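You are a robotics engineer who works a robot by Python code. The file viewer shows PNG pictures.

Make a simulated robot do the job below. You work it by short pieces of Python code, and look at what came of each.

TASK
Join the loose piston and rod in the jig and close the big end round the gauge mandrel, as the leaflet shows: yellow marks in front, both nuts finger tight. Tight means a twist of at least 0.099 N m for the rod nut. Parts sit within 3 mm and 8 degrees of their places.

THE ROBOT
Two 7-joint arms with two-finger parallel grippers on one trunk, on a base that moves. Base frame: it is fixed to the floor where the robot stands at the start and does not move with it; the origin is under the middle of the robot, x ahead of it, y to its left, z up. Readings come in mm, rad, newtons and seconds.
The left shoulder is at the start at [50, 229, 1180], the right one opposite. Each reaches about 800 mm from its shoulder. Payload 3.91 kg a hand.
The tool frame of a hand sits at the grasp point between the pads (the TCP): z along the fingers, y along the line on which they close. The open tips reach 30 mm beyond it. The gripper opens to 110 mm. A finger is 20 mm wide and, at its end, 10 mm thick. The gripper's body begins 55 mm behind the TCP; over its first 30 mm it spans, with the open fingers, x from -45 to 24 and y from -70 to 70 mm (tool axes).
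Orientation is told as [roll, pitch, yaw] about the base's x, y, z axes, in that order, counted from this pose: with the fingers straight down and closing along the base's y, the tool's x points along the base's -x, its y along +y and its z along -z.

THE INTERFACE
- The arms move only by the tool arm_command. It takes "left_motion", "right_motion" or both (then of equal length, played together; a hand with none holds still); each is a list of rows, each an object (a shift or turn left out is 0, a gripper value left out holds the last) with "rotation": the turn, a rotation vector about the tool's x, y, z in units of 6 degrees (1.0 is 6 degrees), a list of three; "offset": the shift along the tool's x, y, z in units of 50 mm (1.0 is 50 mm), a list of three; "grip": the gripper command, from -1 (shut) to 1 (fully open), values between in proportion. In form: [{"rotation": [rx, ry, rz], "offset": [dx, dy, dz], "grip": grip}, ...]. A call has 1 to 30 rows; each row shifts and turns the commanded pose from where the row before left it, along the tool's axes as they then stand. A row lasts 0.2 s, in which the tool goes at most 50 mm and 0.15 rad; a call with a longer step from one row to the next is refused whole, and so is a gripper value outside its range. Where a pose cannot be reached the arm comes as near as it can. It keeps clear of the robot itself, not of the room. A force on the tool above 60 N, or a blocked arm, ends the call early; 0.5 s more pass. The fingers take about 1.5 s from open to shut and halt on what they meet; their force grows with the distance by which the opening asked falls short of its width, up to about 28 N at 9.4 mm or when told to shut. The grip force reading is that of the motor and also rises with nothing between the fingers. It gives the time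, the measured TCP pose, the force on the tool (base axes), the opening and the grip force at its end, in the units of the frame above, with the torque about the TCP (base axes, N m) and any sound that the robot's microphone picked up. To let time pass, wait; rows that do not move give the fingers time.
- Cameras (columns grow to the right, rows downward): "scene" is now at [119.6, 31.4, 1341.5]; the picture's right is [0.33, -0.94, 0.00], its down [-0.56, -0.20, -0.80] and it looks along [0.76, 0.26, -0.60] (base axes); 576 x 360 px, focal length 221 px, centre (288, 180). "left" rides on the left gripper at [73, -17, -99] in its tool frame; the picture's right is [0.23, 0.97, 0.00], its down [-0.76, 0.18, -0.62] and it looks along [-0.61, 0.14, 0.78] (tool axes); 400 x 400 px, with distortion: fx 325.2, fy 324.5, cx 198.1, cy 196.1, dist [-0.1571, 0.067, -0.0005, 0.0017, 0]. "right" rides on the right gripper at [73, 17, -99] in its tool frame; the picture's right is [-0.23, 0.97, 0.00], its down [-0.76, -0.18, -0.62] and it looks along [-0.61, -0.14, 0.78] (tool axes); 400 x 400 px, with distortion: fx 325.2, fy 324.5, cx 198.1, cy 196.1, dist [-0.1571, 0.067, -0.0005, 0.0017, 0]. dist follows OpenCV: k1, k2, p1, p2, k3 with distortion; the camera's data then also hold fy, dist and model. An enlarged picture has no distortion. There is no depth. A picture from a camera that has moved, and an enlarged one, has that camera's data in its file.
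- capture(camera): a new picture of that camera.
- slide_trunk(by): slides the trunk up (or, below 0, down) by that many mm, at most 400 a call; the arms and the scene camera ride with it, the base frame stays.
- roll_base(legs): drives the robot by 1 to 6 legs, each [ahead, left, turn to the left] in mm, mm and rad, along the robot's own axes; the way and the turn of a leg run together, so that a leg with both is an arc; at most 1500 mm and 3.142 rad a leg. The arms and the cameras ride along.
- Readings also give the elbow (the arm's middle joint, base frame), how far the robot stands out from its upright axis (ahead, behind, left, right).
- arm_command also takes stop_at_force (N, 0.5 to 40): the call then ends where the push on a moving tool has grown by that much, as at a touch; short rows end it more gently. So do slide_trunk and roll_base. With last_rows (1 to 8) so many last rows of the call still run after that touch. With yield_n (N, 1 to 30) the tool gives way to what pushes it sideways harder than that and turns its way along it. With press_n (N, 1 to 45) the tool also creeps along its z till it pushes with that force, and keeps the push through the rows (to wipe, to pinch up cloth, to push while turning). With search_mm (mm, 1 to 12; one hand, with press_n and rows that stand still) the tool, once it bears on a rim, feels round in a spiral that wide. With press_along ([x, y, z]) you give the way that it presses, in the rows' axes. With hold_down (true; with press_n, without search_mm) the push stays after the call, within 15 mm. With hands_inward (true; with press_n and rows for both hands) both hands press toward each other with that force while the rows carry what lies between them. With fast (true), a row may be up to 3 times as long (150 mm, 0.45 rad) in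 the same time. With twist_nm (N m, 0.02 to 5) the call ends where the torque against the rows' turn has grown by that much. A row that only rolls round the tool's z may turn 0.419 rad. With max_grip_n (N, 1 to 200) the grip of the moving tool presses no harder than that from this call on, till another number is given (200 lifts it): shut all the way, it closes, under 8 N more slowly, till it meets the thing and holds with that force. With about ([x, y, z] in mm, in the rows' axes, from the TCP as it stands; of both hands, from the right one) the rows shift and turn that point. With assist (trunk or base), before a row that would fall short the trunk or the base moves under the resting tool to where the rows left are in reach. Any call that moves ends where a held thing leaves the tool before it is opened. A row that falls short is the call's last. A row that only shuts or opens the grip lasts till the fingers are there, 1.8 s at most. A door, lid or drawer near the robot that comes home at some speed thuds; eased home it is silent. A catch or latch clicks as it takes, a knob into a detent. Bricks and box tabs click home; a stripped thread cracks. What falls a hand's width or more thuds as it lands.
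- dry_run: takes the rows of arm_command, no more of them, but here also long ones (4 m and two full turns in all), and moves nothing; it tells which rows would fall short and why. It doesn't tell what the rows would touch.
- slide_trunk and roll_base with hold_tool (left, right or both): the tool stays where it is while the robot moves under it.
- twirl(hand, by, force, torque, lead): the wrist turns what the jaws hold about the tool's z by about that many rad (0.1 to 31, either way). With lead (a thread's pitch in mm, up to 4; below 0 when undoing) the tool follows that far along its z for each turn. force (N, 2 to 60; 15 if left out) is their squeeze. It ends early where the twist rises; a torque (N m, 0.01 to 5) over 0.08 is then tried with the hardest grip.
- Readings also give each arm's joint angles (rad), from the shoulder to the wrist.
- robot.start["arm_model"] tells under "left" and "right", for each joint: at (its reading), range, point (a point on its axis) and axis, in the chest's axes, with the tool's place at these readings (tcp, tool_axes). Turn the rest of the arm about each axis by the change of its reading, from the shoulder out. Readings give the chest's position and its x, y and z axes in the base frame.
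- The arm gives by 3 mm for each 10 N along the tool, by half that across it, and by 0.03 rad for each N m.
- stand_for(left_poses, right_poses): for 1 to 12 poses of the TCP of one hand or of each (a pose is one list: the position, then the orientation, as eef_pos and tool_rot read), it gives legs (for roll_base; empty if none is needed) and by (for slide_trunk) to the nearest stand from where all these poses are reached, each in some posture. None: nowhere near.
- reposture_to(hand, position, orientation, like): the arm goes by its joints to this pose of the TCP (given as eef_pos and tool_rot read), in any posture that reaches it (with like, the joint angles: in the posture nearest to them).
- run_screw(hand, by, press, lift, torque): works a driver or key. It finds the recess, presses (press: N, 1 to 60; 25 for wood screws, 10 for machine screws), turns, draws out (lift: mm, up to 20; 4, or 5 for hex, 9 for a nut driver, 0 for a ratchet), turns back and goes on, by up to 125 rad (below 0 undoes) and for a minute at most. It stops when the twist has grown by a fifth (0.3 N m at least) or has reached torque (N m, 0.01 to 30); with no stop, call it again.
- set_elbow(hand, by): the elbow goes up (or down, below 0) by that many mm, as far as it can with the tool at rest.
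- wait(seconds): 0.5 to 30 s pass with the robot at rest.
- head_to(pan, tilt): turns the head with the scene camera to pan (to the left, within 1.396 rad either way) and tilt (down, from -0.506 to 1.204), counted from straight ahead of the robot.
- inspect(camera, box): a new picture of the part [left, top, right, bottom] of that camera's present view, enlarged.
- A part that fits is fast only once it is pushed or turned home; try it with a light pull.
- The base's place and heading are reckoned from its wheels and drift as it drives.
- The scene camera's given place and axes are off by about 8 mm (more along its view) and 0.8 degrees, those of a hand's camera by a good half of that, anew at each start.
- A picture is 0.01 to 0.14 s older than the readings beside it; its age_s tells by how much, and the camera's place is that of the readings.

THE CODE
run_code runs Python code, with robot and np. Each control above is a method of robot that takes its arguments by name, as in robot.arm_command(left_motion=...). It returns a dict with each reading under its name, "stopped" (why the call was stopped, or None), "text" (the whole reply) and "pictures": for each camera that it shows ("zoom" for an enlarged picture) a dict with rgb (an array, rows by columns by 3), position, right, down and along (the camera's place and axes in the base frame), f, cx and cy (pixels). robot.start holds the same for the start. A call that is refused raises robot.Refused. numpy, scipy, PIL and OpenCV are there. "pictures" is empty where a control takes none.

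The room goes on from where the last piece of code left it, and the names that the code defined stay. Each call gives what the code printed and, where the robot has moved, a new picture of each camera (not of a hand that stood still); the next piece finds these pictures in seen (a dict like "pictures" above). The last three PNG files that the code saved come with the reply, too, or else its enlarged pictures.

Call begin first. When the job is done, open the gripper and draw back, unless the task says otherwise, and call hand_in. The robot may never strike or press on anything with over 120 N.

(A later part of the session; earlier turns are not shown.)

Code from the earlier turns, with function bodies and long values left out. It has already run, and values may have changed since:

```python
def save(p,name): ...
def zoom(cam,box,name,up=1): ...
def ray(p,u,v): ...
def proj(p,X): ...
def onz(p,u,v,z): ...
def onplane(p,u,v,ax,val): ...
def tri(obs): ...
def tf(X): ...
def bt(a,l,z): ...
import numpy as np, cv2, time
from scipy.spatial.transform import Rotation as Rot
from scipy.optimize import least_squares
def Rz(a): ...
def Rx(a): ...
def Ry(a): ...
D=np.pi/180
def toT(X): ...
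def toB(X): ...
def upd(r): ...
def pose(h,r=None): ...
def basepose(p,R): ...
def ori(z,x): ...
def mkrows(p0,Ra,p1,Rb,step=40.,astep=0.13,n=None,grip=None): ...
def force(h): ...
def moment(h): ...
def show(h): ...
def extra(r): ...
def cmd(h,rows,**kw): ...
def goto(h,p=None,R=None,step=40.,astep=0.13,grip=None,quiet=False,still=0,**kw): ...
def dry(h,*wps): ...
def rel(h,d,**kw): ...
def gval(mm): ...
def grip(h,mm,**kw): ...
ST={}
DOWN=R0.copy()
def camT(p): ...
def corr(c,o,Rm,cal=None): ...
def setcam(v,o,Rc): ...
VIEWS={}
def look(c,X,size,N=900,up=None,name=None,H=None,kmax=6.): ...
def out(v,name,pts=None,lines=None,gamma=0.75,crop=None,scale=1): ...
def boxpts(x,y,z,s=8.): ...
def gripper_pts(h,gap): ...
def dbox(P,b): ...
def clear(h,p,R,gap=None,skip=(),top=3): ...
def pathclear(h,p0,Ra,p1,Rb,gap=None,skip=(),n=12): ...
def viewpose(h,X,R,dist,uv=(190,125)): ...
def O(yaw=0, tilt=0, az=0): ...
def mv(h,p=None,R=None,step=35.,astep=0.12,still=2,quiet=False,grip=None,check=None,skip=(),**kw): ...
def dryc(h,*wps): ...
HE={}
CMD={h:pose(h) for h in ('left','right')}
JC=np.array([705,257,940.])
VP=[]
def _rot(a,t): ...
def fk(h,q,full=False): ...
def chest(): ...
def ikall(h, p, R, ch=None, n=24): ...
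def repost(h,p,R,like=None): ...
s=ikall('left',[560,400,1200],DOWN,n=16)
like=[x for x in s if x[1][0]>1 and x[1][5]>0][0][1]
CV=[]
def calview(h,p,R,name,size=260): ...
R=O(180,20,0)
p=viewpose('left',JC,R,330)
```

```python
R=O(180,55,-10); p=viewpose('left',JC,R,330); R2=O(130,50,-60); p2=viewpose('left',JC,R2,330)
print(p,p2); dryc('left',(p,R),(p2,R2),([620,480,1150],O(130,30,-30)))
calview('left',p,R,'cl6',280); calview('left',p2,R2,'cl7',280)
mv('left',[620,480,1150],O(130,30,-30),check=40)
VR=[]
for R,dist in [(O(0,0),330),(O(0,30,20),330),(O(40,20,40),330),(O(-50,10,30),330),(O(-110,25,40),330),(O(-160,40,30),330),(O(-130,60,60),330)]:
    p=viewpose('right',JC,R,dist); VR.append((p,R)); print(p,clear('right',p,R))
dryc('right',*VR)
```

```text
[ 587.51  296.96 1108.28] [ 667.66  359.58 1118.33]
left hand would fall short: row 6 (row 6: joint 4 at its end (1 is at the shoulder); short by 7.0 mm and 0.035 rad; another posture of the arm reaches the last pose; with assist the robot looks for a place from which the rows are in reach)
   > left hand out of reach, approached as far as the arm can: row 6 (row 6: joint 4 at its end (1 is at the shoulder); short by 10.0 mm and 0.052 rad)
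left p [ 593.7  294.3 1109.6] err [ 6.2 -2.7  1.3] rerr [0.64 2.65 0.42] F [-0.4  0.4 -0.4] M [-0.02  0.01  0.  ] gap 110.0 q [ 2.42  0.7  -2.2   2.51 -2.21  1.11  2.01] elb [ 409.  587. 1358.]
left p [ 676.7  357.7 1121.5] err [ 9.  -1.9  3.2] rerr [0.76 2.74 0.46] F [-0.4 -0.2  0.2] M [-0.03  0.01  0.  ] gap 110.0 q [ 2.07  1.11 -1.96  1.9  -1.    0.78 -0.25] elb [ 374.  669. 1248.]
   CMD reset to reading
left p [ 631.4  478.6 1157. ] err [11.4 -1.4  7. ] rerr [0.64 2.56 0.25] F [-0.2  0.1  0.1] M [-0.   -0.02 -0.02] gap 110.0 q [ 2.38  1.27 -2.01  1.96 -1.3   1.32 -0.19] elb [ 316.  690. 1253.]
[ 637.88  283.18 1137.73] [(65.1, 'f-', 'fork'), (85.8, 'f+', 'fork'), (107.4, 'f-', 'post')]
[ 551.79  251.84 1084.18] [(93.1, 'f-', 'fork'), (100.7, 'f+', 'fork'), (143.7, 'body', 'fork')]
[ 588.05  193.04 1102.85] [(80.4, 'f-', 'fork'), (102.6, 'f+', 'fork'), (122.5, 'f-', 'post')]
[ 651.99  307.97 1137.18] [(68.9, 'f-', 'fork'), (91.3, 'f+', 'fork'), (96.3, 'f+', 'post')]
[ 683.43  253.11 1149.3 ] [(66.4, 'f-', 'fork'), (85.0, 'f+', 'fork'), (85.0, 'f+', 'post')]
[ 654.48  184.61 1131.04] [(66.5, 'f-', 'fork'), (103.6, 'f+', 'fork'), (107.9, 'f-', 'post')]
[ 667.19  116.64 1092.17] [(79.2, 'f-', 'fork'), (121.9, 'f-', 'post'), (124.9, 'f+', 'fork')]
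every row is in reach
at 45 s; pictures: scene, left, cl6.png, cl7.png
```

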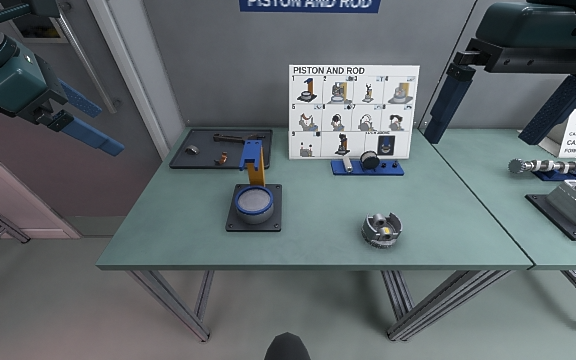

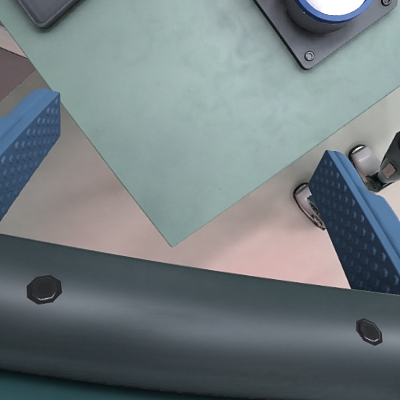

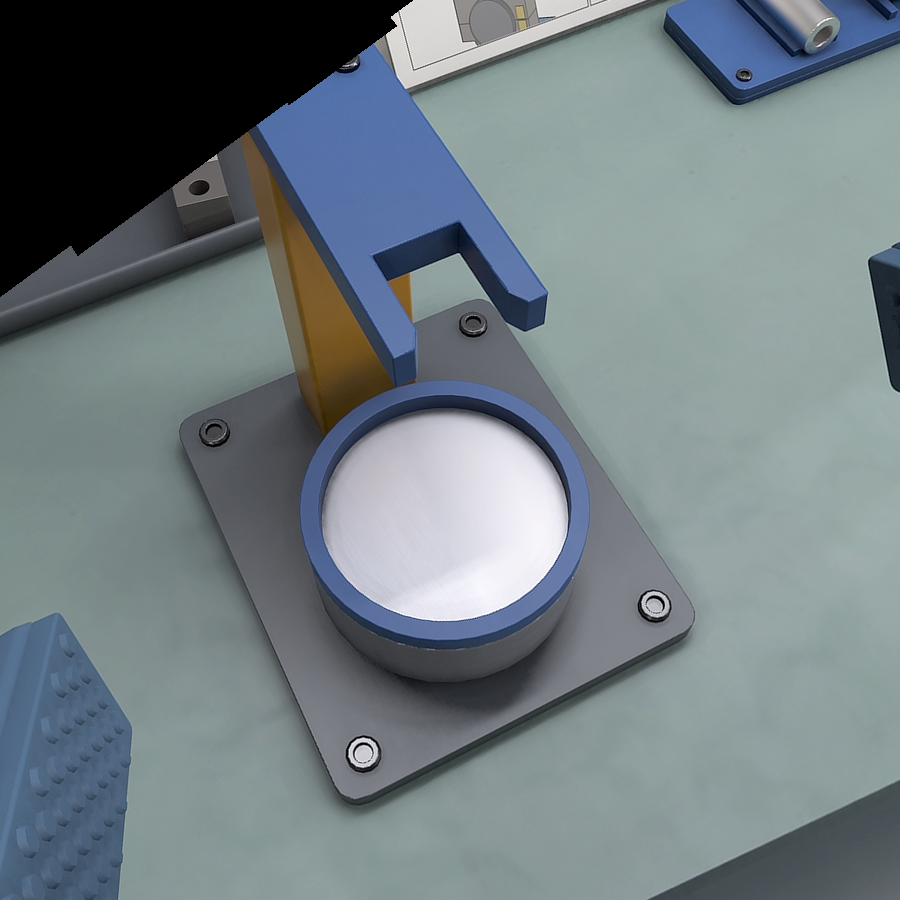

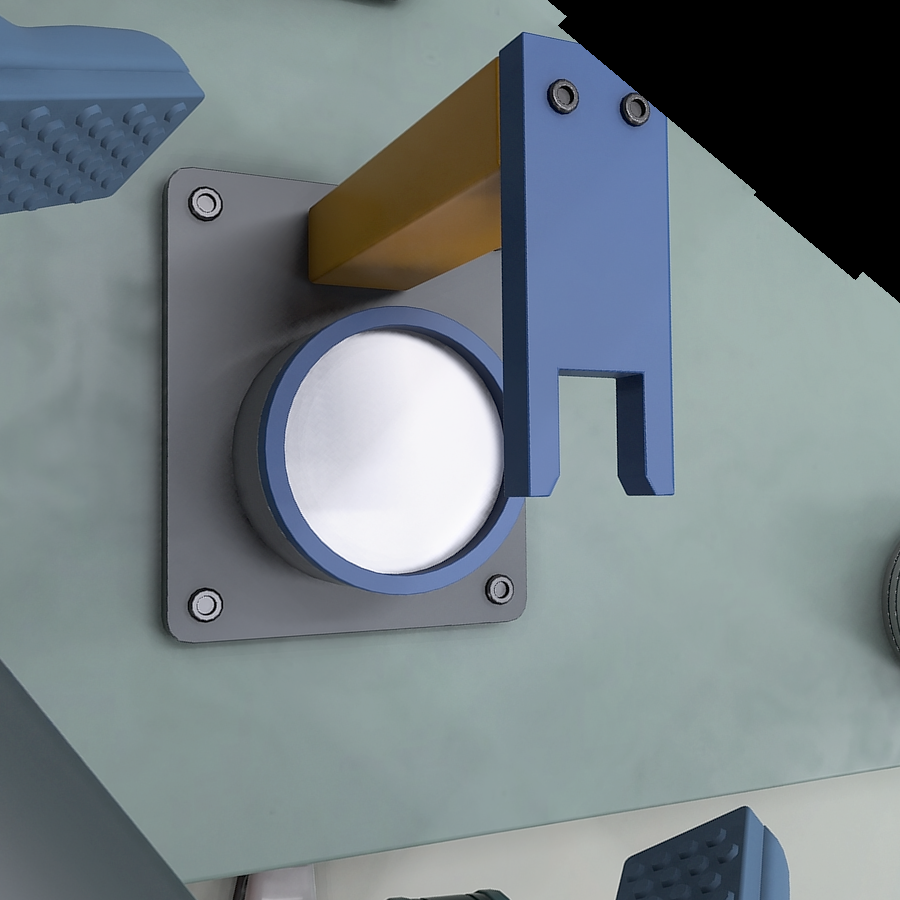

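```python
CMD['right']=pose('right')
for i in range(3): calview('right',*VR[i],'cr%d'%i,280)
```

```text
right p [ 640.   281.2 1136.8] err [ 2.1 -2.  -0.9] rerr [-0.23 -0.    0.06] F [ 0.4  0.5 -0. ] M [ 0.04 -0.    0.01] gap 109.6 q [ 1.96 -0.15 -1.64  1.07 -1.18  1.65 -1.92] elb [ 520.    9. 1296.]
right p [ 554.1  251.1 1083.4] err [ 2.3 -0.7 -0.8] rerr [-0.16 -0.27 -0.38] F [-0.  -0.1 -0.1] M [-0.01 -0.05  0.02] gap 109.6 q [ 2.13  0.08 -1.78  2.   -1.66  1.21 -1.16] elb [ 503.  -62. 1342.]
right p [ 590.7  193.  1101.9] err [ 2.7 -0.  -1. ] rerr [-0.31  0.04  0.03] F [-0.1 -0.1  0.3] M [ 0.03 -0.01  0.01] gap 109.6 q [ 2.04  0.35 -1.73  1.92 -1.42  1.2  -2.26] elb [ 504. -143. 1312.]
at 51 s; pictures: scene, right, cr0.png, cr1.png, cr2.png
```

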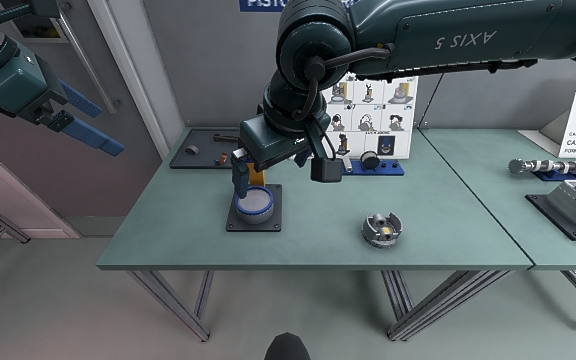

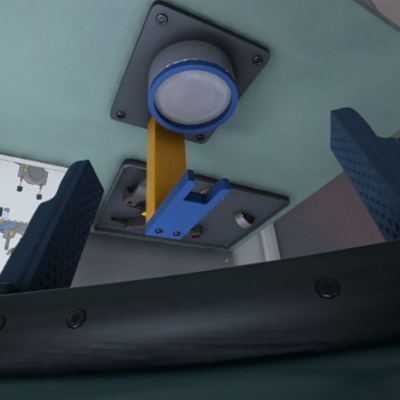

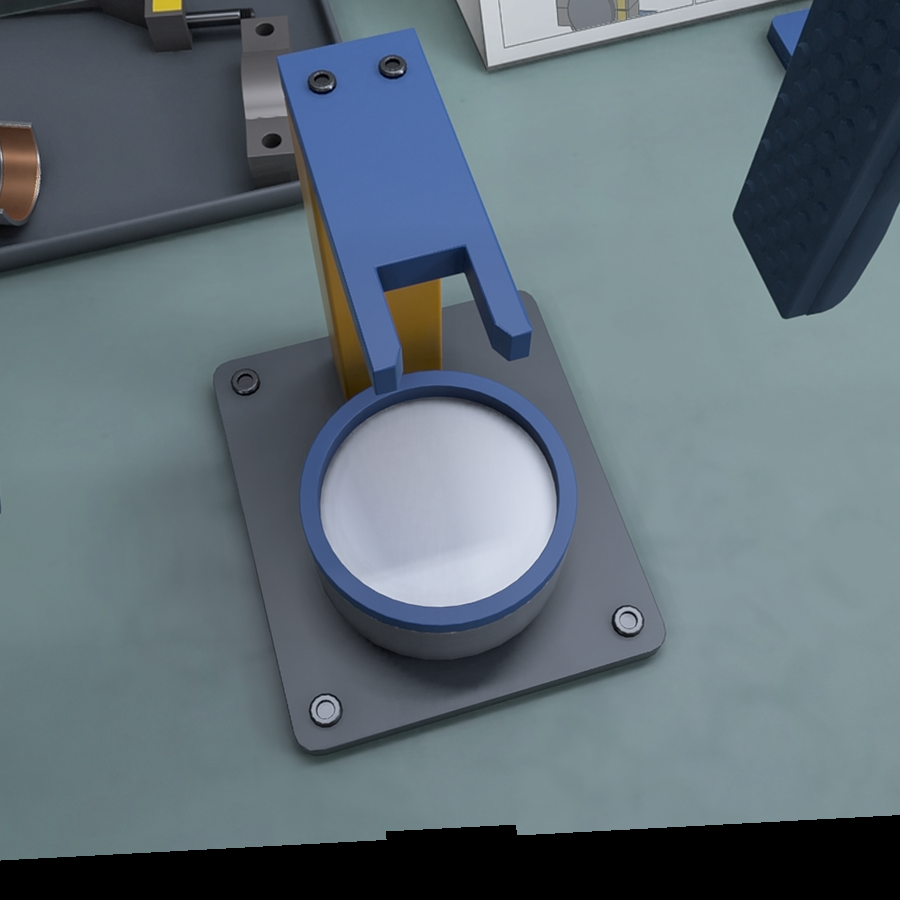

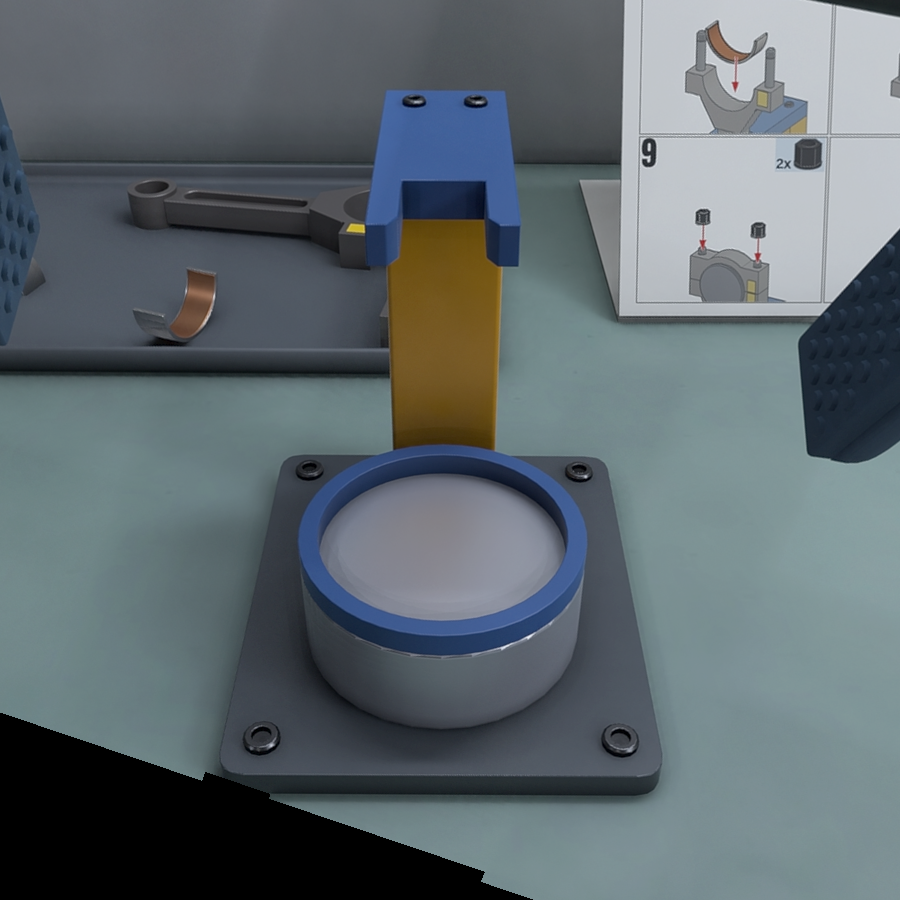

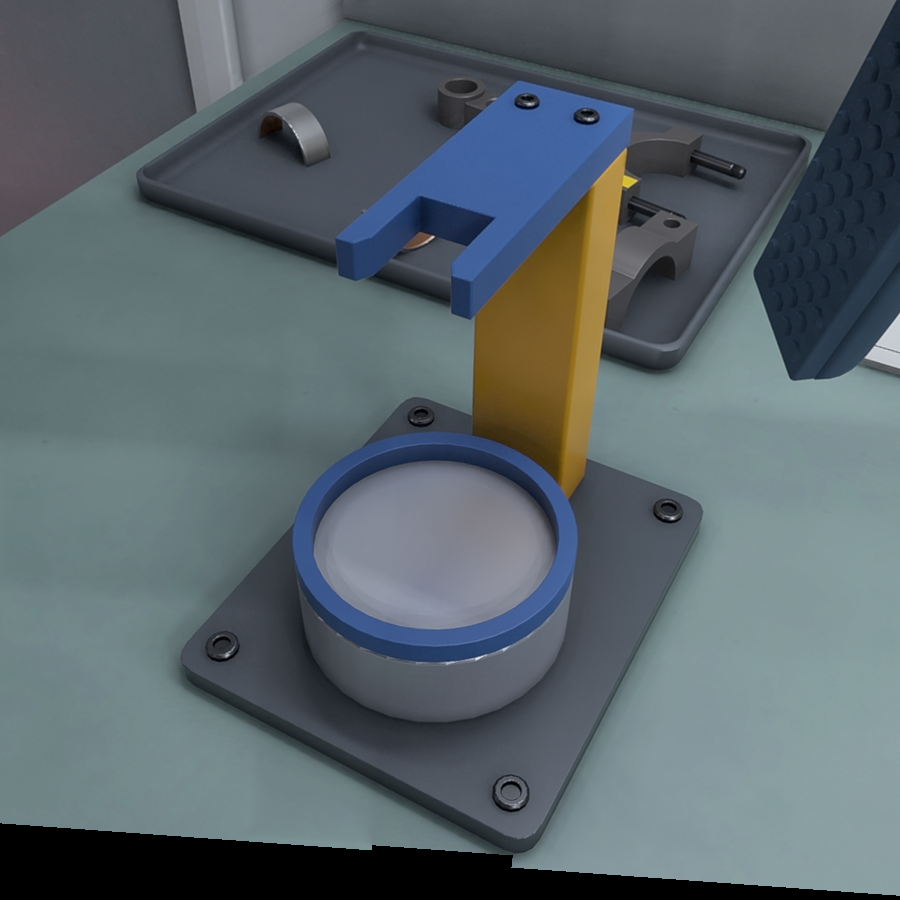

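```python
for i in range(3,6): calview('right',*VR[i],'cr%d'%i,280)
```

```text
right p [ 653.3  308.2 1135.9] err [ 1.3  0.3 -1.3] rerr [-0.12 -0.11 -0.33] F [ 0.3  0.2 -0.4] M [ 0.01 -0.    0.  ] gap 109.6 q [ 2.08 -0.18 -1.79  1.1  -1.11  1.41 -1.04] elb [ 505.   14. 1323.]
right p [ 684.7  251.7 1147.5] err [ 1.3 -1.4 -1.8] rerr [-0.07 -0.09 -0.31] F [ 0.1 -0.3  0.1] M [ 0.01 -0.02 -0.01] gap 109.6 q [ 2.21  0.09 -1.95  1.45 -1.13  1.02  0.04] elb [ 492.  -67. 1359.]
right p [ 655.3  183.2 1129.6] err [ 0.8 -1.4 -1.4] rerr [-0.2   0.09 -0.29] F [ 0.3 -0.2  0.4] M [-0.02  0.06 -0.01] gap 109.6 q [ 2.49  0.24 -2.25  1.96 -1.52  0.59  1.38] elb [ 432. -113. 1415.]
at 60 s; pictures: scene, right, cr3.png, cr4.png, cr5.png
```

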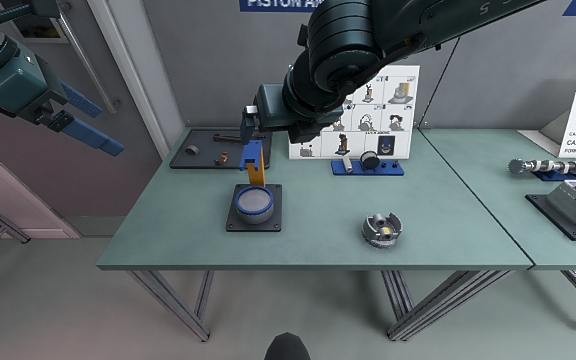

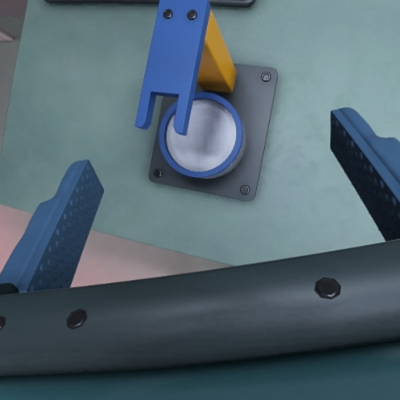

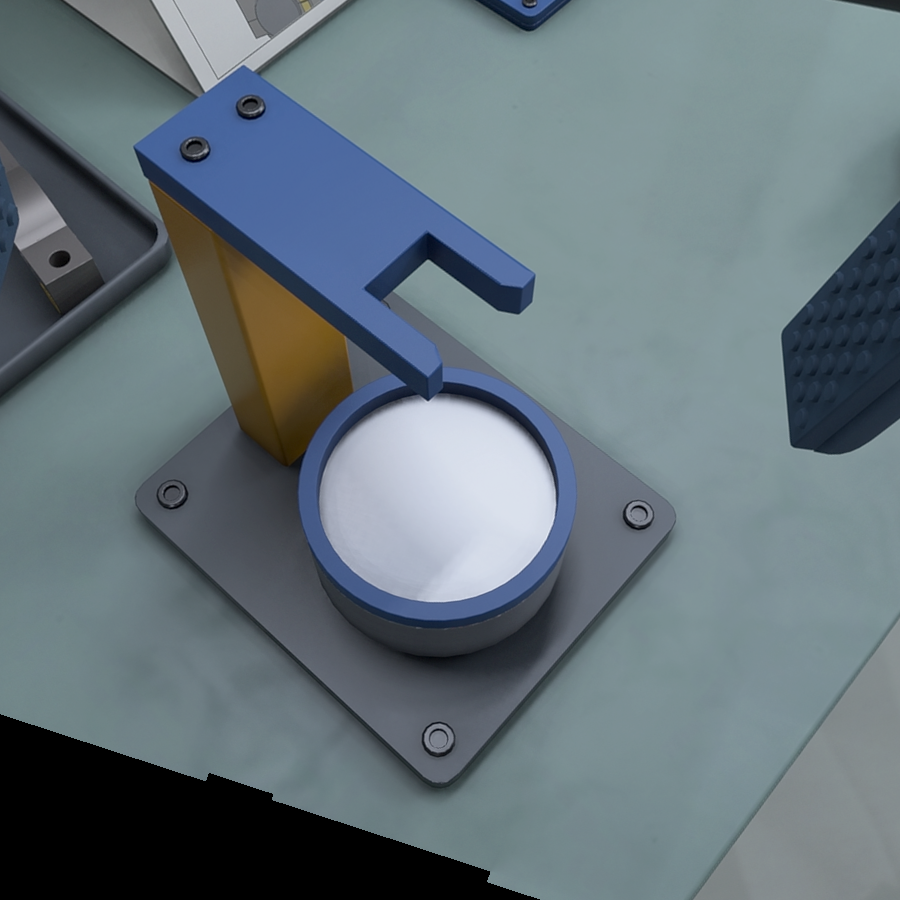

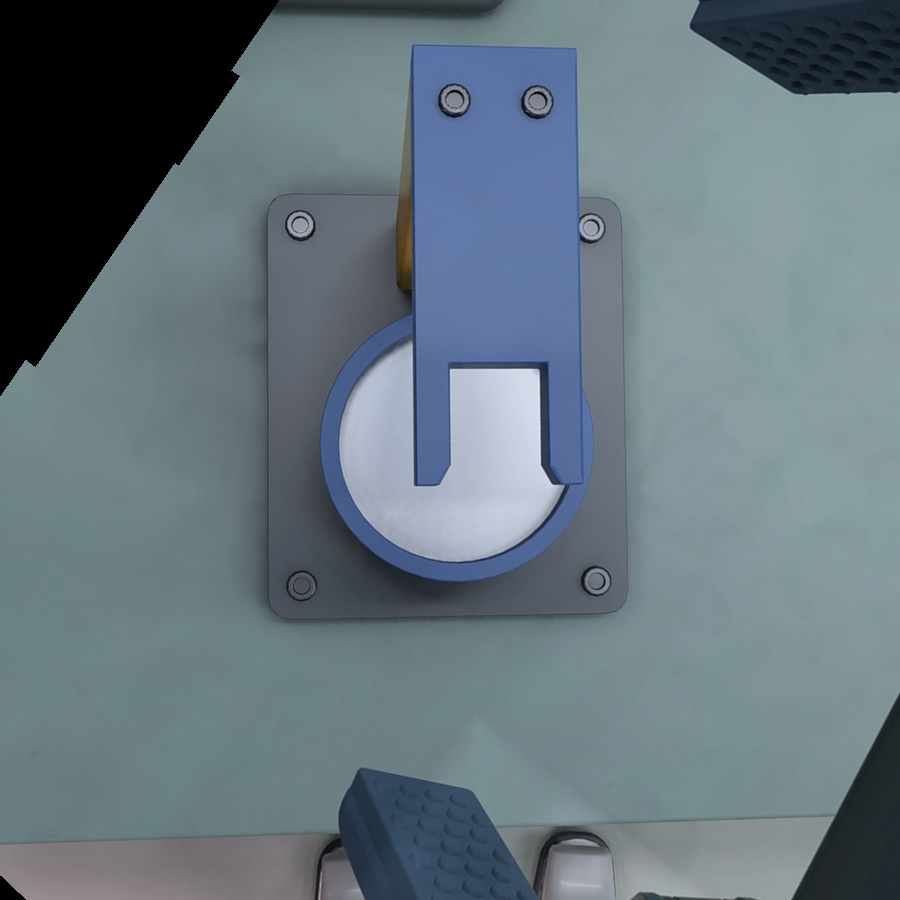

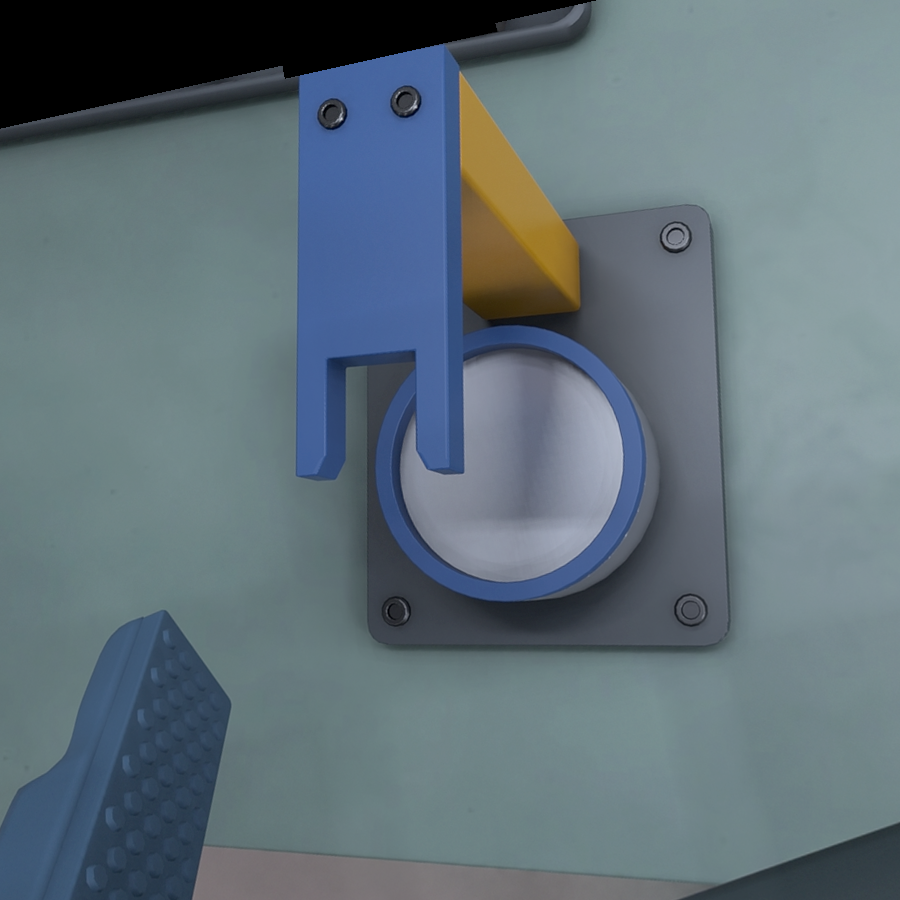

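```python
for n in CV:
    v=VIEWS[n]; p,R=v['tool']; h=v['cam']
    pf,Rf=fk(h,v['q']); cp,cR=v['chest']; pf=cR@pf+cp; Rf=cR@Rf
    print(n,R.T@(v['o0']-p),Rot.from_matrix(HE[h][1].T@R.T@v['Rm0']).as_rotvec()/D,'fk',pf-p,Rot.from_matrix(Rf@R.T).as_rotvec()/D, cp)
OB={
'cl0':dict(FL=(253,684),FR=(606,734),BL=(332,320),BR=(637,357),SL=(457,28),SR=(539,37),tipL=(352,352),tipR=(540,375),nL=(410,244),nR=(518,255)),
'cl1':dict(FL=(243,785),FR=(652,809),BL=(322,493),BR=(624,507),SL=(445,85),SR=(513,87),tipL=(373,210),tipR=(548,215),nL=(421,167),nR=(514,170)),
'cl2':dict(FL=(391,817),FR=(688,626),BL=(185,488),BR=(455,354),SL=(260,76),SR=(330,50),tipL=(426,332),tipR=(577,254),nL=(387,234),nR=(475,195),kL=(201,68),kR=(336,17)),
'cl3':dict(FL=(269,464),FR=(369,751),BR=(736,607),SL=(731,181),SR=(771,243),tipL=(364,265),tipR=(422,404),nL=(493,256),nR=(528,334),kL=(760,143),kR=(840,264)),
'cl4':dict(FR=(238,577),BR=(547,831),SL=(760,463),SR=(708,530),tipL=(455,221),tipR=(347,331),nL=(528,306),nR=(467,375),kL=(837,471),kR=(738,610)),
'cl5':dict(FL=(280,568),FR=(581,561),BL=(269,190),BR=(581,190),SL=(416,129),SR=(509,129),tipL=(379,549),tipR=(554,545),nL=(413,419),nR=(520,418),kR=(553,66)),
'cl6':dict(FL=(363,752),FR=(654,604),BL=(214,430),BR=(473,322),tipL=(393,359),tipR=(547,293),nL=(372,256),nR=(462,221)),
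'cl7':dict(FL=(205,604),FR=(501,589),BL=(205,202),SL=(564,95),SR=(636,108),tipL=(528,496),tipR=(675,494),nL=(558,368),nR=(645,372),kL=(523,32)),
'cr0':dict(FL=(325,709),FR=(628,619),BL=(245,380),SL=(321,80),SR=(393,64),tipL=(372,368),tipR=(531,330),nL=(376,268),nR=(466,246),kL=(277,58),kR=(414,29)),
'cr1':dict(FL=(261,734),FR=(620,736),BL=(309,466),BR=(579,468),SL=(413,99),SR=(475,99),tipL=(365,225),tipR=(520,226),nL=(401,181),nR=(486,181),kL=(386,91),kR=(505,91)),
'cr2':dict(FL=(222,643),FR=(511,789),BL=(421,413),BR=(668,507),SL=(527,99),SR=(587,113),tipL=(335,236),tipR=(470,281),nL=(420,196),nR=(496,218),kL=(518,81),kR=(634,108)),
'cr3':dict(FL=(438,737),FR=(638,512),BL=(172,492),SL=(194,147),SR=(250,104),tipL=(428,377),tipR=(535,274),nL=(365,289),nR=(428,232),kL=(134,148),kR=(244,65)),
'cr4':dict(FL=(301,585),FR=(596,580),BL=(300,224),BR=(591,227),SL=(454,99),SR=(538,100),tipL=(415,485),tipR=(583,484),nL=(448,362),nR=(549,362),kL=(412,45),kR=(577,48)),
'cr5':dict(FL=(395,610),FR=(690,609),BR=(675,236),SL=(331,113),SR=(404,100),tipL=(296,474),tipR=(449,469),nL=(327,359),nR=(416,349),kR=(444,45))}
names=sorted({k for o in OB.values() for k in o})
X0={k:tri([(VIEWS[n],*o[k]) for n,o in OB.items() if k in o])[0] for k in names}
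def pin(o,Rv,f,cx,cy,X):
    c=(np.atleast_2d(X)-o)@Rv; return np.stack([f*c[:,0]/c[:,2]+cx,f*c[:,1]/c[:,2]+cy],1)
def unpack(x):
    he={'left':x[:6],'right':x[6:12]}; X=dict(zip(names,x[12:12+3*len(names)].reshape(-1,3))); dv=dict(zip(OB,x[12+3*len(names):].reshape(-1,6))); return he,X,dv
def toolcam(v,he,d):
    p,R=v['tool']; p=p+d[:3]; R=Rot.from_rotvec(d[3:]).as_matrix()@R
    o,Rm=HE[v['cam']]; return p+R@(o+he[:3]),R@Rm@Rot.from_rotvec(he[3:]).as_matrix()
def res(x):
    he,X,dv=unpack(x); r=[]
    for n,ob in OB.items():
        v=VIEWS[n]; o,Rc=toolcam(v,he[v['cam']],dv[n])
        r.append(((pin(o,Rc@v['Rcv'],v['f'],v['cx'],v['cy'],[X[k] for k in ob])-np.array(list(ob.values())))/0.7).ravel())
    for n in OB: r.append(dv[n]/np.array([.7]*3+[.002]*3))
    return np.concatenate(r)
x0=np.r_[np.zeros(12),np.concatenate([X0[k] for k in names]),np.zeros(6*len(OB))]
s=least_squares(res,x0,loss='soft_l1',f_scale=2,x_scale='jac'); he,X,dv=unpack(s.x)
r_=res(s.x); print('pix rms',np.sqrt(np.mean(r_[:-6*len(OB)]**2))*.7)
cov=np.linalg.inv(s.jac.T@s.jac); print('sd',np.sqrt(np.diag(cov))[:15]*np.r_[[1,1,1,57,57,57]*2,1,1,1])
for h in he: print(h,HE[h][0]+he[h][:3],he[h][3:]/D)
for k in names: print(k,X[k])
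for n in dv: print(n,dv[n][:3],dv[n][3:]/D)
```

```text
cl0 [  73.4   -17.   -100.94] [ 0.01  0.   -0.03] fk [-0.51 -0.6   1.36] [-0.03 -0.04 -0.09] [ 186.93  170.78 1179.6 ]
cl1 [ 73.78 -18.78 -98.74] [ 0.03  0.06 -0.06] fk [-0.13  0.98 -0.56] [-0.    0.03  0.06] [ 187.51  171.46 1177.3 ]
cl2 [ 73.04 -18.74 -98.5 ] [-0.23  0.01 -0.07] fk [ 0.5   0.14 -0.15] [-0.13 -0.11  0.03] [ 188.17  171.19 1181.  ]
cl3 [ 72.93 -16.   -99.01] [0.01 0.04 0.04] fk [-0.38  1.78  0.19] [ 0.03  0.09 -0.03] [ 188.07  170.8  1180.4 ]
cl4 [ 72.61 -14.89 -97.82] [ 0.02  0.04 -0.  ] fk [-1.05 -0.56 -0.33] [-0.05  0.04  0.08] [ 188.09  170.9  1180.6 ]
cl5 [ 71.81 -17.79 -99.07] [-0.11 -0.   -0.09] fk [-0.08  1.24  0.34] [0.1  0.07 0.04] [ 188.04  170.7  1180.4 ]
cl6 [ 72.45 -16.29 -98.58] [-0.04  0.01  0.13] fk [0.73 0.07 0.4 ] [-0.06 -0.1  -0.08] [ 188.41  170.1  1179.  ]
cl7 [ 72.69 -15.88 -98.02] [-0.04 -0.    0.01] fk [0.6  0.34 0.84] [-0.02 -0.07  0.04] [ 187.66  171.21 1181.  ]
cr0 [ 72.59  14.79 -97.26] [-0.12  0.03  0.09] fk [1.25 0.57 0.15] [ 0.08 -0.21 -0.1 ] [ 188.38  171.24 1181.7 ]
cr1 [ 73.75  14.61 -98.59] [ 0.03 -0.02  0.25] fk [-0.45 -1.12 -0.51] [ 0.15  0.06 -0.05] [ 188.02  169.37 1178.8 ]
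cr2 [ 74.77  16.49 -96.75] [0.14 0.01 0.14] fk [-0.13 -1.1   0.13] [ 0.13  0.12 -0.01] [ 187.68  169.66 1180.7 ]
cr3 [ 70.52  16.4  -99.65] [0.13 0.11 0.07] fk [ 0.32 -1.89  2.18] [ 0.09 -0.03  0.05] [ 187.58  169.27 1180.3 ]
cr4 [ 70.78  18.   -98.23] [0.08 0.04 0.14] fk [-0.51 -1.91 -0.12] [-0.06  0.02 -0.02] [ 187.7   169.35 1180.3 ]
cr5 [ 73.01  18.69 -97.6 ] [ 0.18 -0.03  0.08] fk [-0.22 -1.13  0.12] [-0.05  0.05 -0.02] [ 187.63  169.47 1180.7 ]
pix rms 0.5928946849070595
sd [12.7   1.88 27.4   0.06  0.07  0.1  13.55  3.72 28.21  0.07  0.08  0.11  8.11  5.63  7.26]
left [ 39.34  -9.17 -37.17] [ 0.41 -0.15 -0.27]
right [ 50.82   6.01 -44.96] [-0.05 -0.01 -0.18]
BL [775.62 304.98 876.05]
BR [776.84 211.77 876.32]
FL [662.1  303.24 875.6 ]
FR [663.54 209.95 875.89]
SL [ 767.3   266.45 1006.36]
SR [ 767.52  250.03 1006.48]
kL [ 778.41  274.59 1004.72]
kR [ 778.95  242.02 1004.88]
nL [ 715.79  266.92 1004.71]
nR [ 716.11  247.59 1004.86]
tipL [ 692.07  273.28 1004.82]
tipR [ 692.59  240.73 1004.92]
cl0 [ 0.48 -0.42  0.63] [-0.   -0.01 -0.05]
cl1 [-0.46 -0.37  0.12] [-0.04 -0.02  0.02]
cl2 [ 0.66  0.05 -0.46] [-0.07 -0.04  0.01]
cl3 [-0.37  0.86 -0.24] [-0.02  0.04 -0.01]
cl4 [-0.64 -0.86 -0.5 ] [-0.04 -0.1  -0.01]
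cl5 [ 0.06  0.84 -0.05] [0.02 0.11 0.03]
cl6 [0.16 0.31 1.1 ] [-0.05 -0.07 -0.04]
cl7 [ 0.14  0.25 -0.27] [-0.05  0.01 -0.04]
cr0 [-0.34  0.04 -0.25] [ 0.   -0.2   0.07]
cr1 [-0.38  0.08 -0.08] [ 0.08  0.09 -0.  ]
cr2 [ 0.06 -0.15 -0.5 ] [0.03 0.05 0.04]
cr3 [ 0.59 -0.46  1.38] [ 0.02  0.   -0.03]
cr4 [-0.14 -0.33 -0.48] [-0.    0.06  0.05]
cr5 [0.21 0.25 0.16] [ 0.1  -0.02  0.01]
at 60 s; pictures: none, as the robot has not moved
```

```python
R=O(-160,30,30); W=[(viewpose('right',JC,R,d,uv),R) for d,uv in [(295,(200,140)),(450,(190,110)),(360,(260,60))]]
for p,R in W: print(p,clear('right',p,R))
q=dryc('right',*W)
if 'every row' in q['text']:
    for i,(p,R) in enumerate(W): calview('right',p,R,'cr%d'%(6+i),280)
```

```text
[ 695.41  220.34 1109.81] [(38.7, 'f-', 'fork'), (61.7, 'f-', 'post'), (64.7, 'f+', 'fork')]
[ 665.92  172.16 1258.07] [(187.5, 'f-', 'fork'), (205.0, 'f-', 'post'), (206.6, 'f+', 'fork')]
[ 609.62  255.53 1172.47] [(99.4, 'f+', 'fork'), (126.8, 'f-', 'fork'), (131.8, 'f+', 'post')]
every row is in reach
Traceback (most recent call last):
  File "code21", line 5, in <module>
    for i,(p,R) in enumerate(W): calview('right',p,R,'cr%d'%(6+i),280)
                                 ~~~~~~~^^^^^^^^^^^^^^^^^^^^^^^^^^^^^^
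  File "code15", line 3, in calview
    mv(h,p,R,check=40)
    ~~^^^^^^^^^^^^^^^^
Exception: too near (38.7, 'f-', 'fork')
at 60 s; pictures: scene
```

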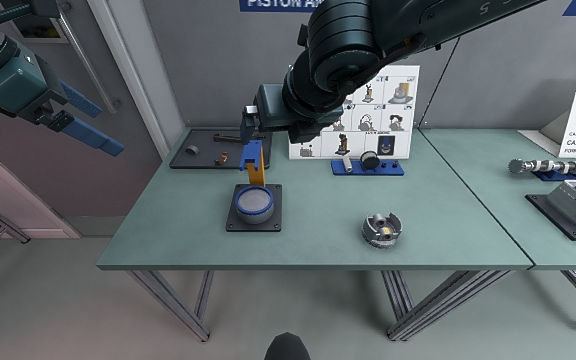

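```python
W[0]=(viewpose('right',JC,R,302,(200,140)),R)
for i,(p,R) in enumerate(W): calview('right',p,R,'cr%d'%(6+i),280)
```

```text
right p [ 699.2  218.6 1117.4] err [ 3.4 -0.4  0.7] rerr [-0.18 -0.07 -0.41] F [0.3 0.  0.2] M [-0.02 -0.01  0.  ] gap 109.6 q [ 2.29  0.12 -2.14  1.6  -1.22  0.81  1.  ] elb [ 478.  -74. 1376.]
right p [ 665.9  173.7 1260.3] err [-0.1  1.5  2.2] rerr [-0.18 -0.07 -0.41] F [-0.2 -0.3  0.6] M [ 0.    0.01 -0.01] gap 109.6 q [ 2.48  0.3  -1.96  1.56 -1.02  1.12  0.81] elb [ 431. -132. 1416.]
right p [ 609.3  255.2 1173.4] err [-0.3 -0.4  0.9] rerr [-0.16 -0.12 -0.29] F [-0.1  0.4  0.1] M [-0.03 -0.01  0.01] gap 109.6 q [ 2.49  0.08 -2.    1.74 -1.12  0.9   1.17] elb [ 436.  -65. 1423.]
at 64 s; pictures: scene, right, cr6.png, cr7.png, cr8.png
```

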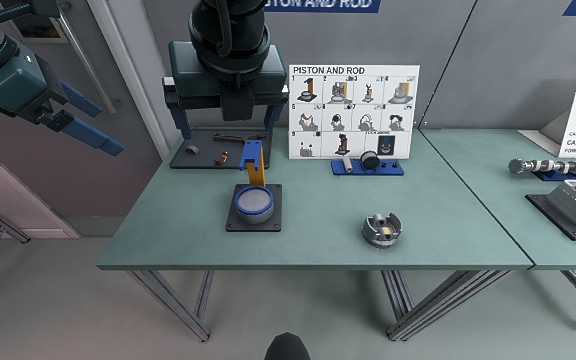

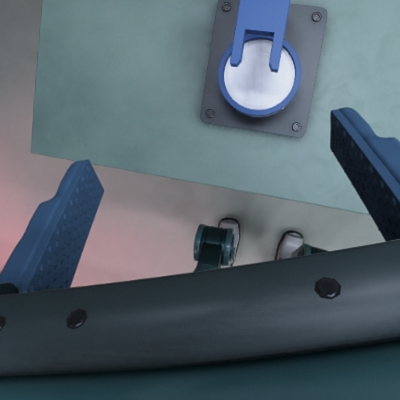

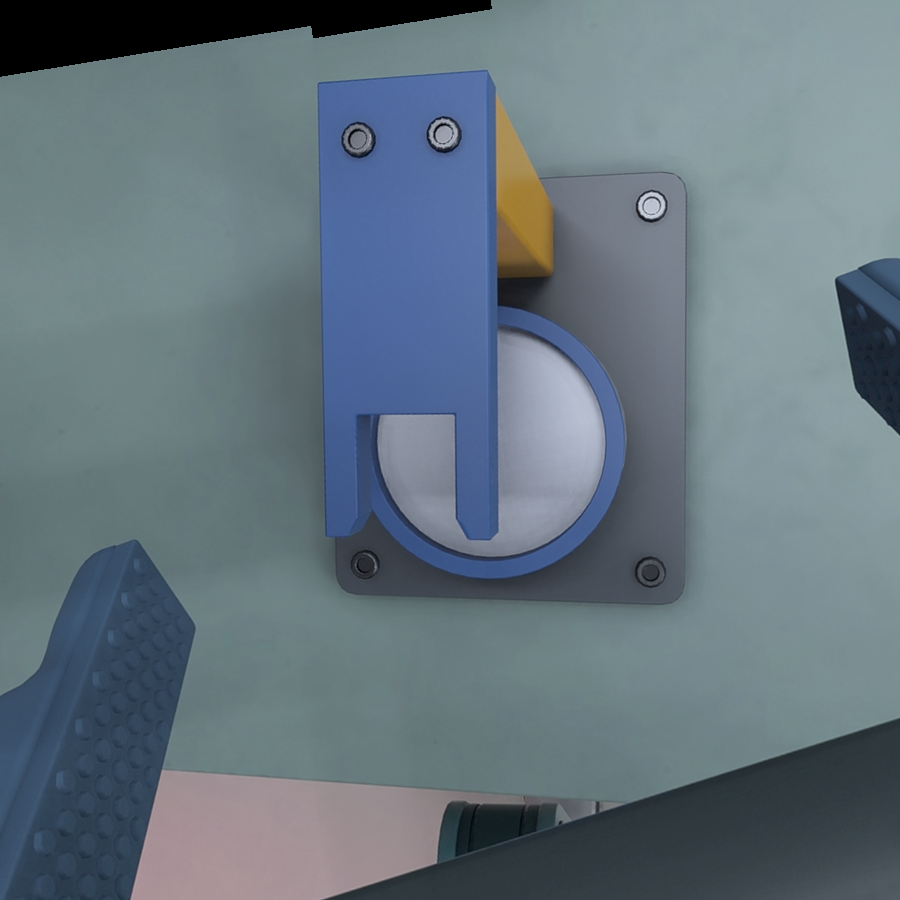

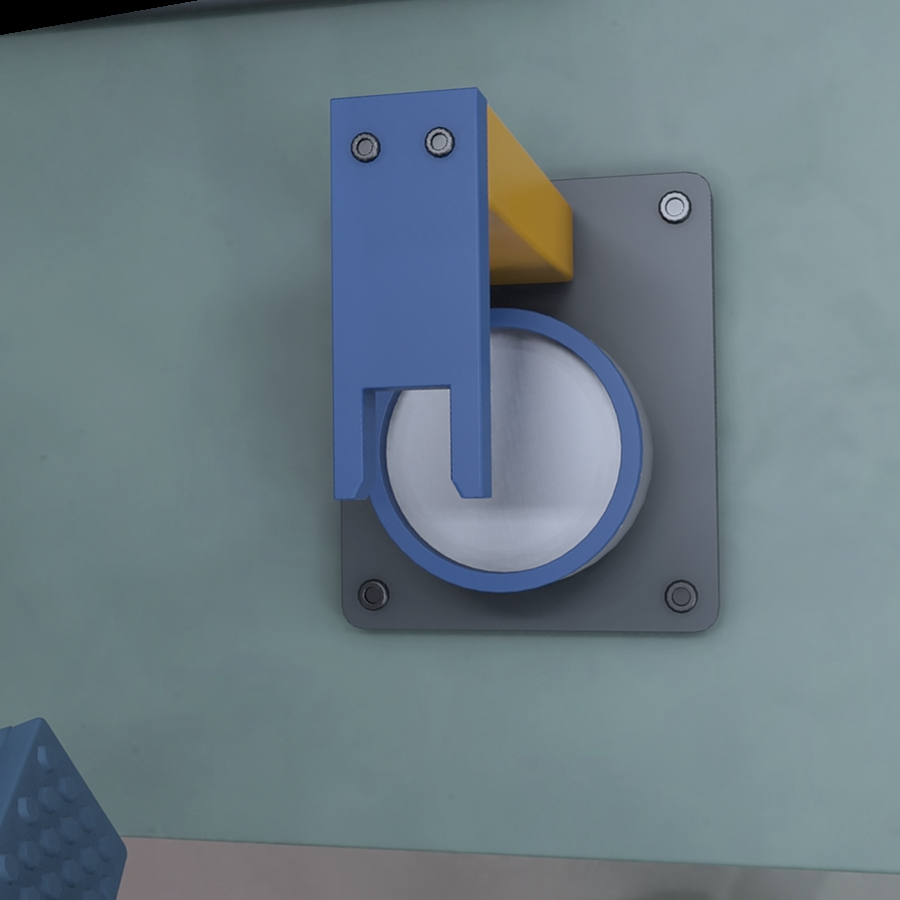

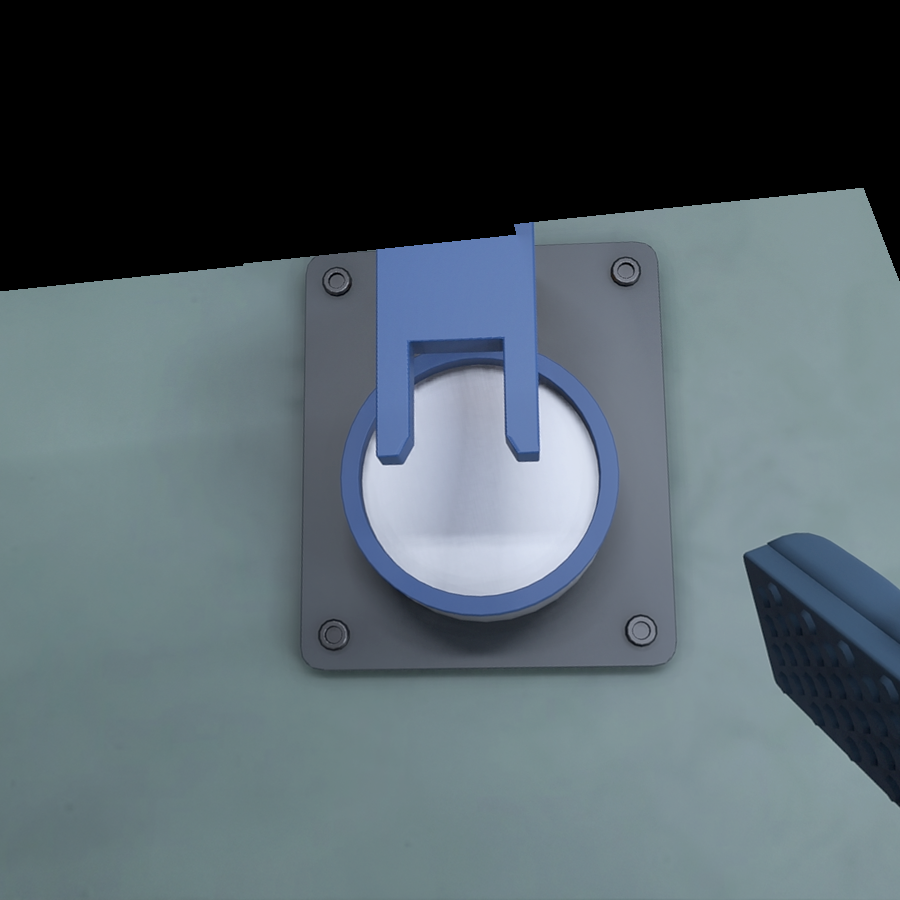

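```python
OB.update({
'cr6':dict(FL=(365,564),FR=(650,572),BR=(651,206),SL=(357,139),SR=(443,133),tipL=(326,536),tipR=(491,540),nL=(356,415),nR=(456,413),kL=(318,83),kR=(487,70)),
'cr7':dict(FL=(372,595),FR=(681,596),BR=(674,207),SL=(364,146),SR=(439,142),tipL=(334,498),tipR=(482,497),nL=(362,387),nR=(451,384),kL=(330,99),kR=(476,87)),
'cr8':dict(FL=(333,633),FR=(641,630),BL=(336,280),BR=(625,270),tipL=(377,456),tipR=(538,452),nL=(407,340),nR=(504,337))})
# nominal mounts from the documented numbers
def nominal(h):
    s=1 if h=='left' else -1
    Ms=[VIEWS[n]['tool'][1].T@VIEWS[n]['Rm0'] for n in CV if VIEWS[n]['cam']==h]
    return np.array([73,-17.*s,-99]),Rot.from_matrix(Ms).mean().as_matrix()
for h in HE: HE[h]=nominal(h); print(HE[h])
def avgtool(v):
    p,R=v['tool']; o,Rm=HE[v['cam']]; R2=v['Rm0']@Rm.T
    Ra=Rot.from_matrix([R,R2]).mean().as_matrix(); return (p+v['o0']-Ra@o)/2,Ra
for n in CV: VIEWS[n]['avg']=avgtool(VIEWS[n])
def toolcam(v,he,d):
    p,R=v['avg']; p=p+d[:3]; R=Rot.from_rotvec(d[3:]).as_matrix()@R
    o,Rm=HE[v['cam']]; return p+R@(o+he[:3]),R@Rm@Rot.from_rotvec(he[3:]).as_matrix()
def res2(x):
    he,X,dv=unpack(x); r=[]
    for n,ob in OB.items():
        v=VIEWS[n]; o,Rc=toolcam(v,he[v['cam']],dv[n])
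        r.append(((pin(o,Rc@v['Rcv'],v['f'],v['cx'],v['cy'],[X[k] for k in ob])-np.array(list(ob.values())))/0.7).ravel())
    for n in OB: r.append(dv[n]/np.array([.6]*3+[.0013]*3))
    r.append(x[:3]/3.5); r.append(x[6:9]/3.5)
    return np.concatenate(r)
x0=np.r_[np.zeros(12),np.concatenate([X0[k] for k in names]),np.zeros(6*len(OB))]
s=least_squares(res2,x0,loss='soft_l1',f_scale=2,x_scale='jac'); he,X,dv=unpack(s.x)
r_=res2(s.x); print('pix rms',np.sqrt(np.mean(r_[:-6*len(OB)-6]**2))*.7)
cov=np.linalg.inv(s.jac.T@s.jac); print('sd',np.sqrt(np.diag(cov))[:15]*np.r_[[1,1,1,57,57,57]*2,1,1,1])
for h in he: print(h,HE[h][0]+he[h][:3],he[h][3:]/D)
for k in names: print(k,X[k])
for n in dv:
    v=VIEWS[n]; pt=v['avg'][0]+dv[n][:3]; Rt=Rot.from_rotvec(dv[n][3:]).as_matrix()@v['avg'][1]
    print(n,dv[n][:3],dv[n][3:]/D,'| tool',v['tool'][0]-pt,'| cmd',v['cmd'][0]-pt,Rot.from_matrix(v['cmd'][1]@Rt.T).as_rotvec()/D)
d=lambda a,b:np.linalg.norm(X[a]-X[b])
print(d('FL','FR'),d('BL','BR'),d('FL','BL'),d('FR','BR'),d('SL','SR'),d('tipL','tipR'),d('nL','nR'),d('kL','tipL'))
```

```text
(array([ 73., -17., -99.]), array([[ 0.23, -0.76, -0.61],
       [ 0.97,  0.18,  0.14],
       [-0.  , -0.62,  0.78]]))
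(array([ 73.,  17., -99.]), array([[-0.23, -0.76, -0.61],
       [ 0.97, -0.18, -0.14],
       [-0.  , -0.62,  0.78]]))
pix rms 0.5933107919375376
sd [0.64 0.31 1.32 0.04 0.05 0.07 0.68 0.33 1.4  0.04 0.06 0.08 0.53 0.33 0.77]
left [ 64.56 -12.9  -91.16] [ 0.45 -0.15 -0.29]
right [  77.38   13.19 -101.14] [-0.11 -0.02 -0.32]
BL [791.4  315.34 861.72]
BR [792.94 200.84 862.14]
FL [651.95 313.12 861.17]
FR [653.74 198.53 861.6 ]
SL [ 781.19  268.04 1021.88]
SR [ 781.46  247.86 1022.03]
kL [ 794.84  278.05 1019.86]
kR [ 795.49  238.09 1020.1 ]
nL [ 717.92  268.64 1019.89]
nR [ 718.37  244.82 1020.02]
tipL [ 688.76  276.36 1019.98]
tipR [ 689.38  236.42 1020.16]
cl0 [ 0.34 -0.81 -0.01] [-0.   -0.02 -0.05] | tool [-0.12  0.82 -0.94] | cmd [ 1.73 -0.49 -1.96] [-0.04 -0.06  0.22]
cl1 [-0.25  0.2   0.61] [-0.01 -0.04  0.02] | tool [ 0.54  0.68 -0.27] | cmd [ 1.94 -1.44  0.44] [ 0.23  0.2  -0.21]
cl2 [ 0.64 -0.34 -0.34] [-0.03 -0.   -0.01] | tool [-0.15  1.06  0.51] | cmd [1.3 1.  0.4] [ 0.41 -0.08  0.22]
cl3 [-0.21  0.36 -0.35] [-0.02  0.01 -0.01] | tool [ 0.65 -0.62  0.36] | cmd [0.1  0.51 0.35] [-0.06 -0.11 -0.26]
cl4 [-0.15 -0.76 -0.09] [-0.03 -0.06 -0.  ] | tool [1.15 1.15 0.69] | cmd [-0.1   0.07  0.28] [ 0.1  -0.23 -0.21]
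cl5 [ 0.3  -0.   -0.12] [-0.01  0.06  0.01] | tool [ 0.31 -0.4   0.29] | cmd [-0.25 -0.2   0.46] [0.05 0.01 0.01]
cl6 [-0.15  0.02  0.5 ] [-0.05 -0.02  0.  ] | tool [ 0.17  0.38 -0.21] | cmd [-5.99  3.06 -1.53] [-0.62 -2.6  -0.36]
cl7 [ 0.36  0.19 -0.1 ] [-0.04 -0.   -0.02] | tool [-0.02  0.38  0.45] | cmd [-9.06  2.26 -2.72] [-0.73 -2.73 -0.43]
cr0 [-0.58  0.17 -0.04] [ 0.02 -0.09  0.04] | tool [0.29 0.95 0.84] | cmd [-1.79  2.96  1.77] [ 0.22  0.18 -0.11]
cr1 [-0.12  0.5  -0.05] [0.04 0.07 0.04] | tool [0.3  0.64 0.59] | cmd [-2.02  1.34  1.37] [0.07 0.22 0.38]
cr2 [ 0.27 -0.3   0.04] [0.03 0.02 0.03] | tool [-0.07  0.8   1.35] | cmd [-2.74  0.81  2.3 ] [ 0.29 -0.1  -0.05]
cr3 [0.18 0.13 0.77] [ 0.02 -0.   -0.04] | tool [-0.73  1.   -1.07] | cmd [-2.03  0.73  0.21] [0.07 0.12 0.32]
cr4 [-0.01  0.1  -0.45] [-0.02  0.06  0.05] | tool [-0.26  0.97  1.1 ] | cmd [-1.56  2.36  2.9 ] [0.09 0.05 0.28]
cr5 [ 0.08 -0.01  0.41] [ 0.04  0.03 -0.  ] | tool [-0.85  0.54  0.21] | cmd [-1.66  1.9   1.65] [ 0.13 -0.07  0.3 ]
cr6 [-0.05  0.   -0.6 ] [-0.01  0.    0.01] | tool [-0.66  0.1   1.39] | cmd [-4.09  0.55  0.66] [0.14 0.04 0.39]
cr7 [-0.51  0.17  0.09] [ 0.04 -0.02 -0.01] | tool [-0.59  0.7   1.02] | cmd [-0.54 -0.8  -1.22] [0.14 0.12 0.33]
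cr8 [-0.12  0.19 -0.15] [ 0.03 -0.01 -0.02] | tool [-0.49  1.02  0.66] | cmd [-0.15  1.37 -0.27] [0.14 0.11 0.33]
114.60580307239357 114.50983464888428 139.46901004304937 139.2134372890899 20.18856000990465 39.9493174979392 23.82239836827778 106.0876691036981
at 64 s; pictures: none, as the robot has not moved
```

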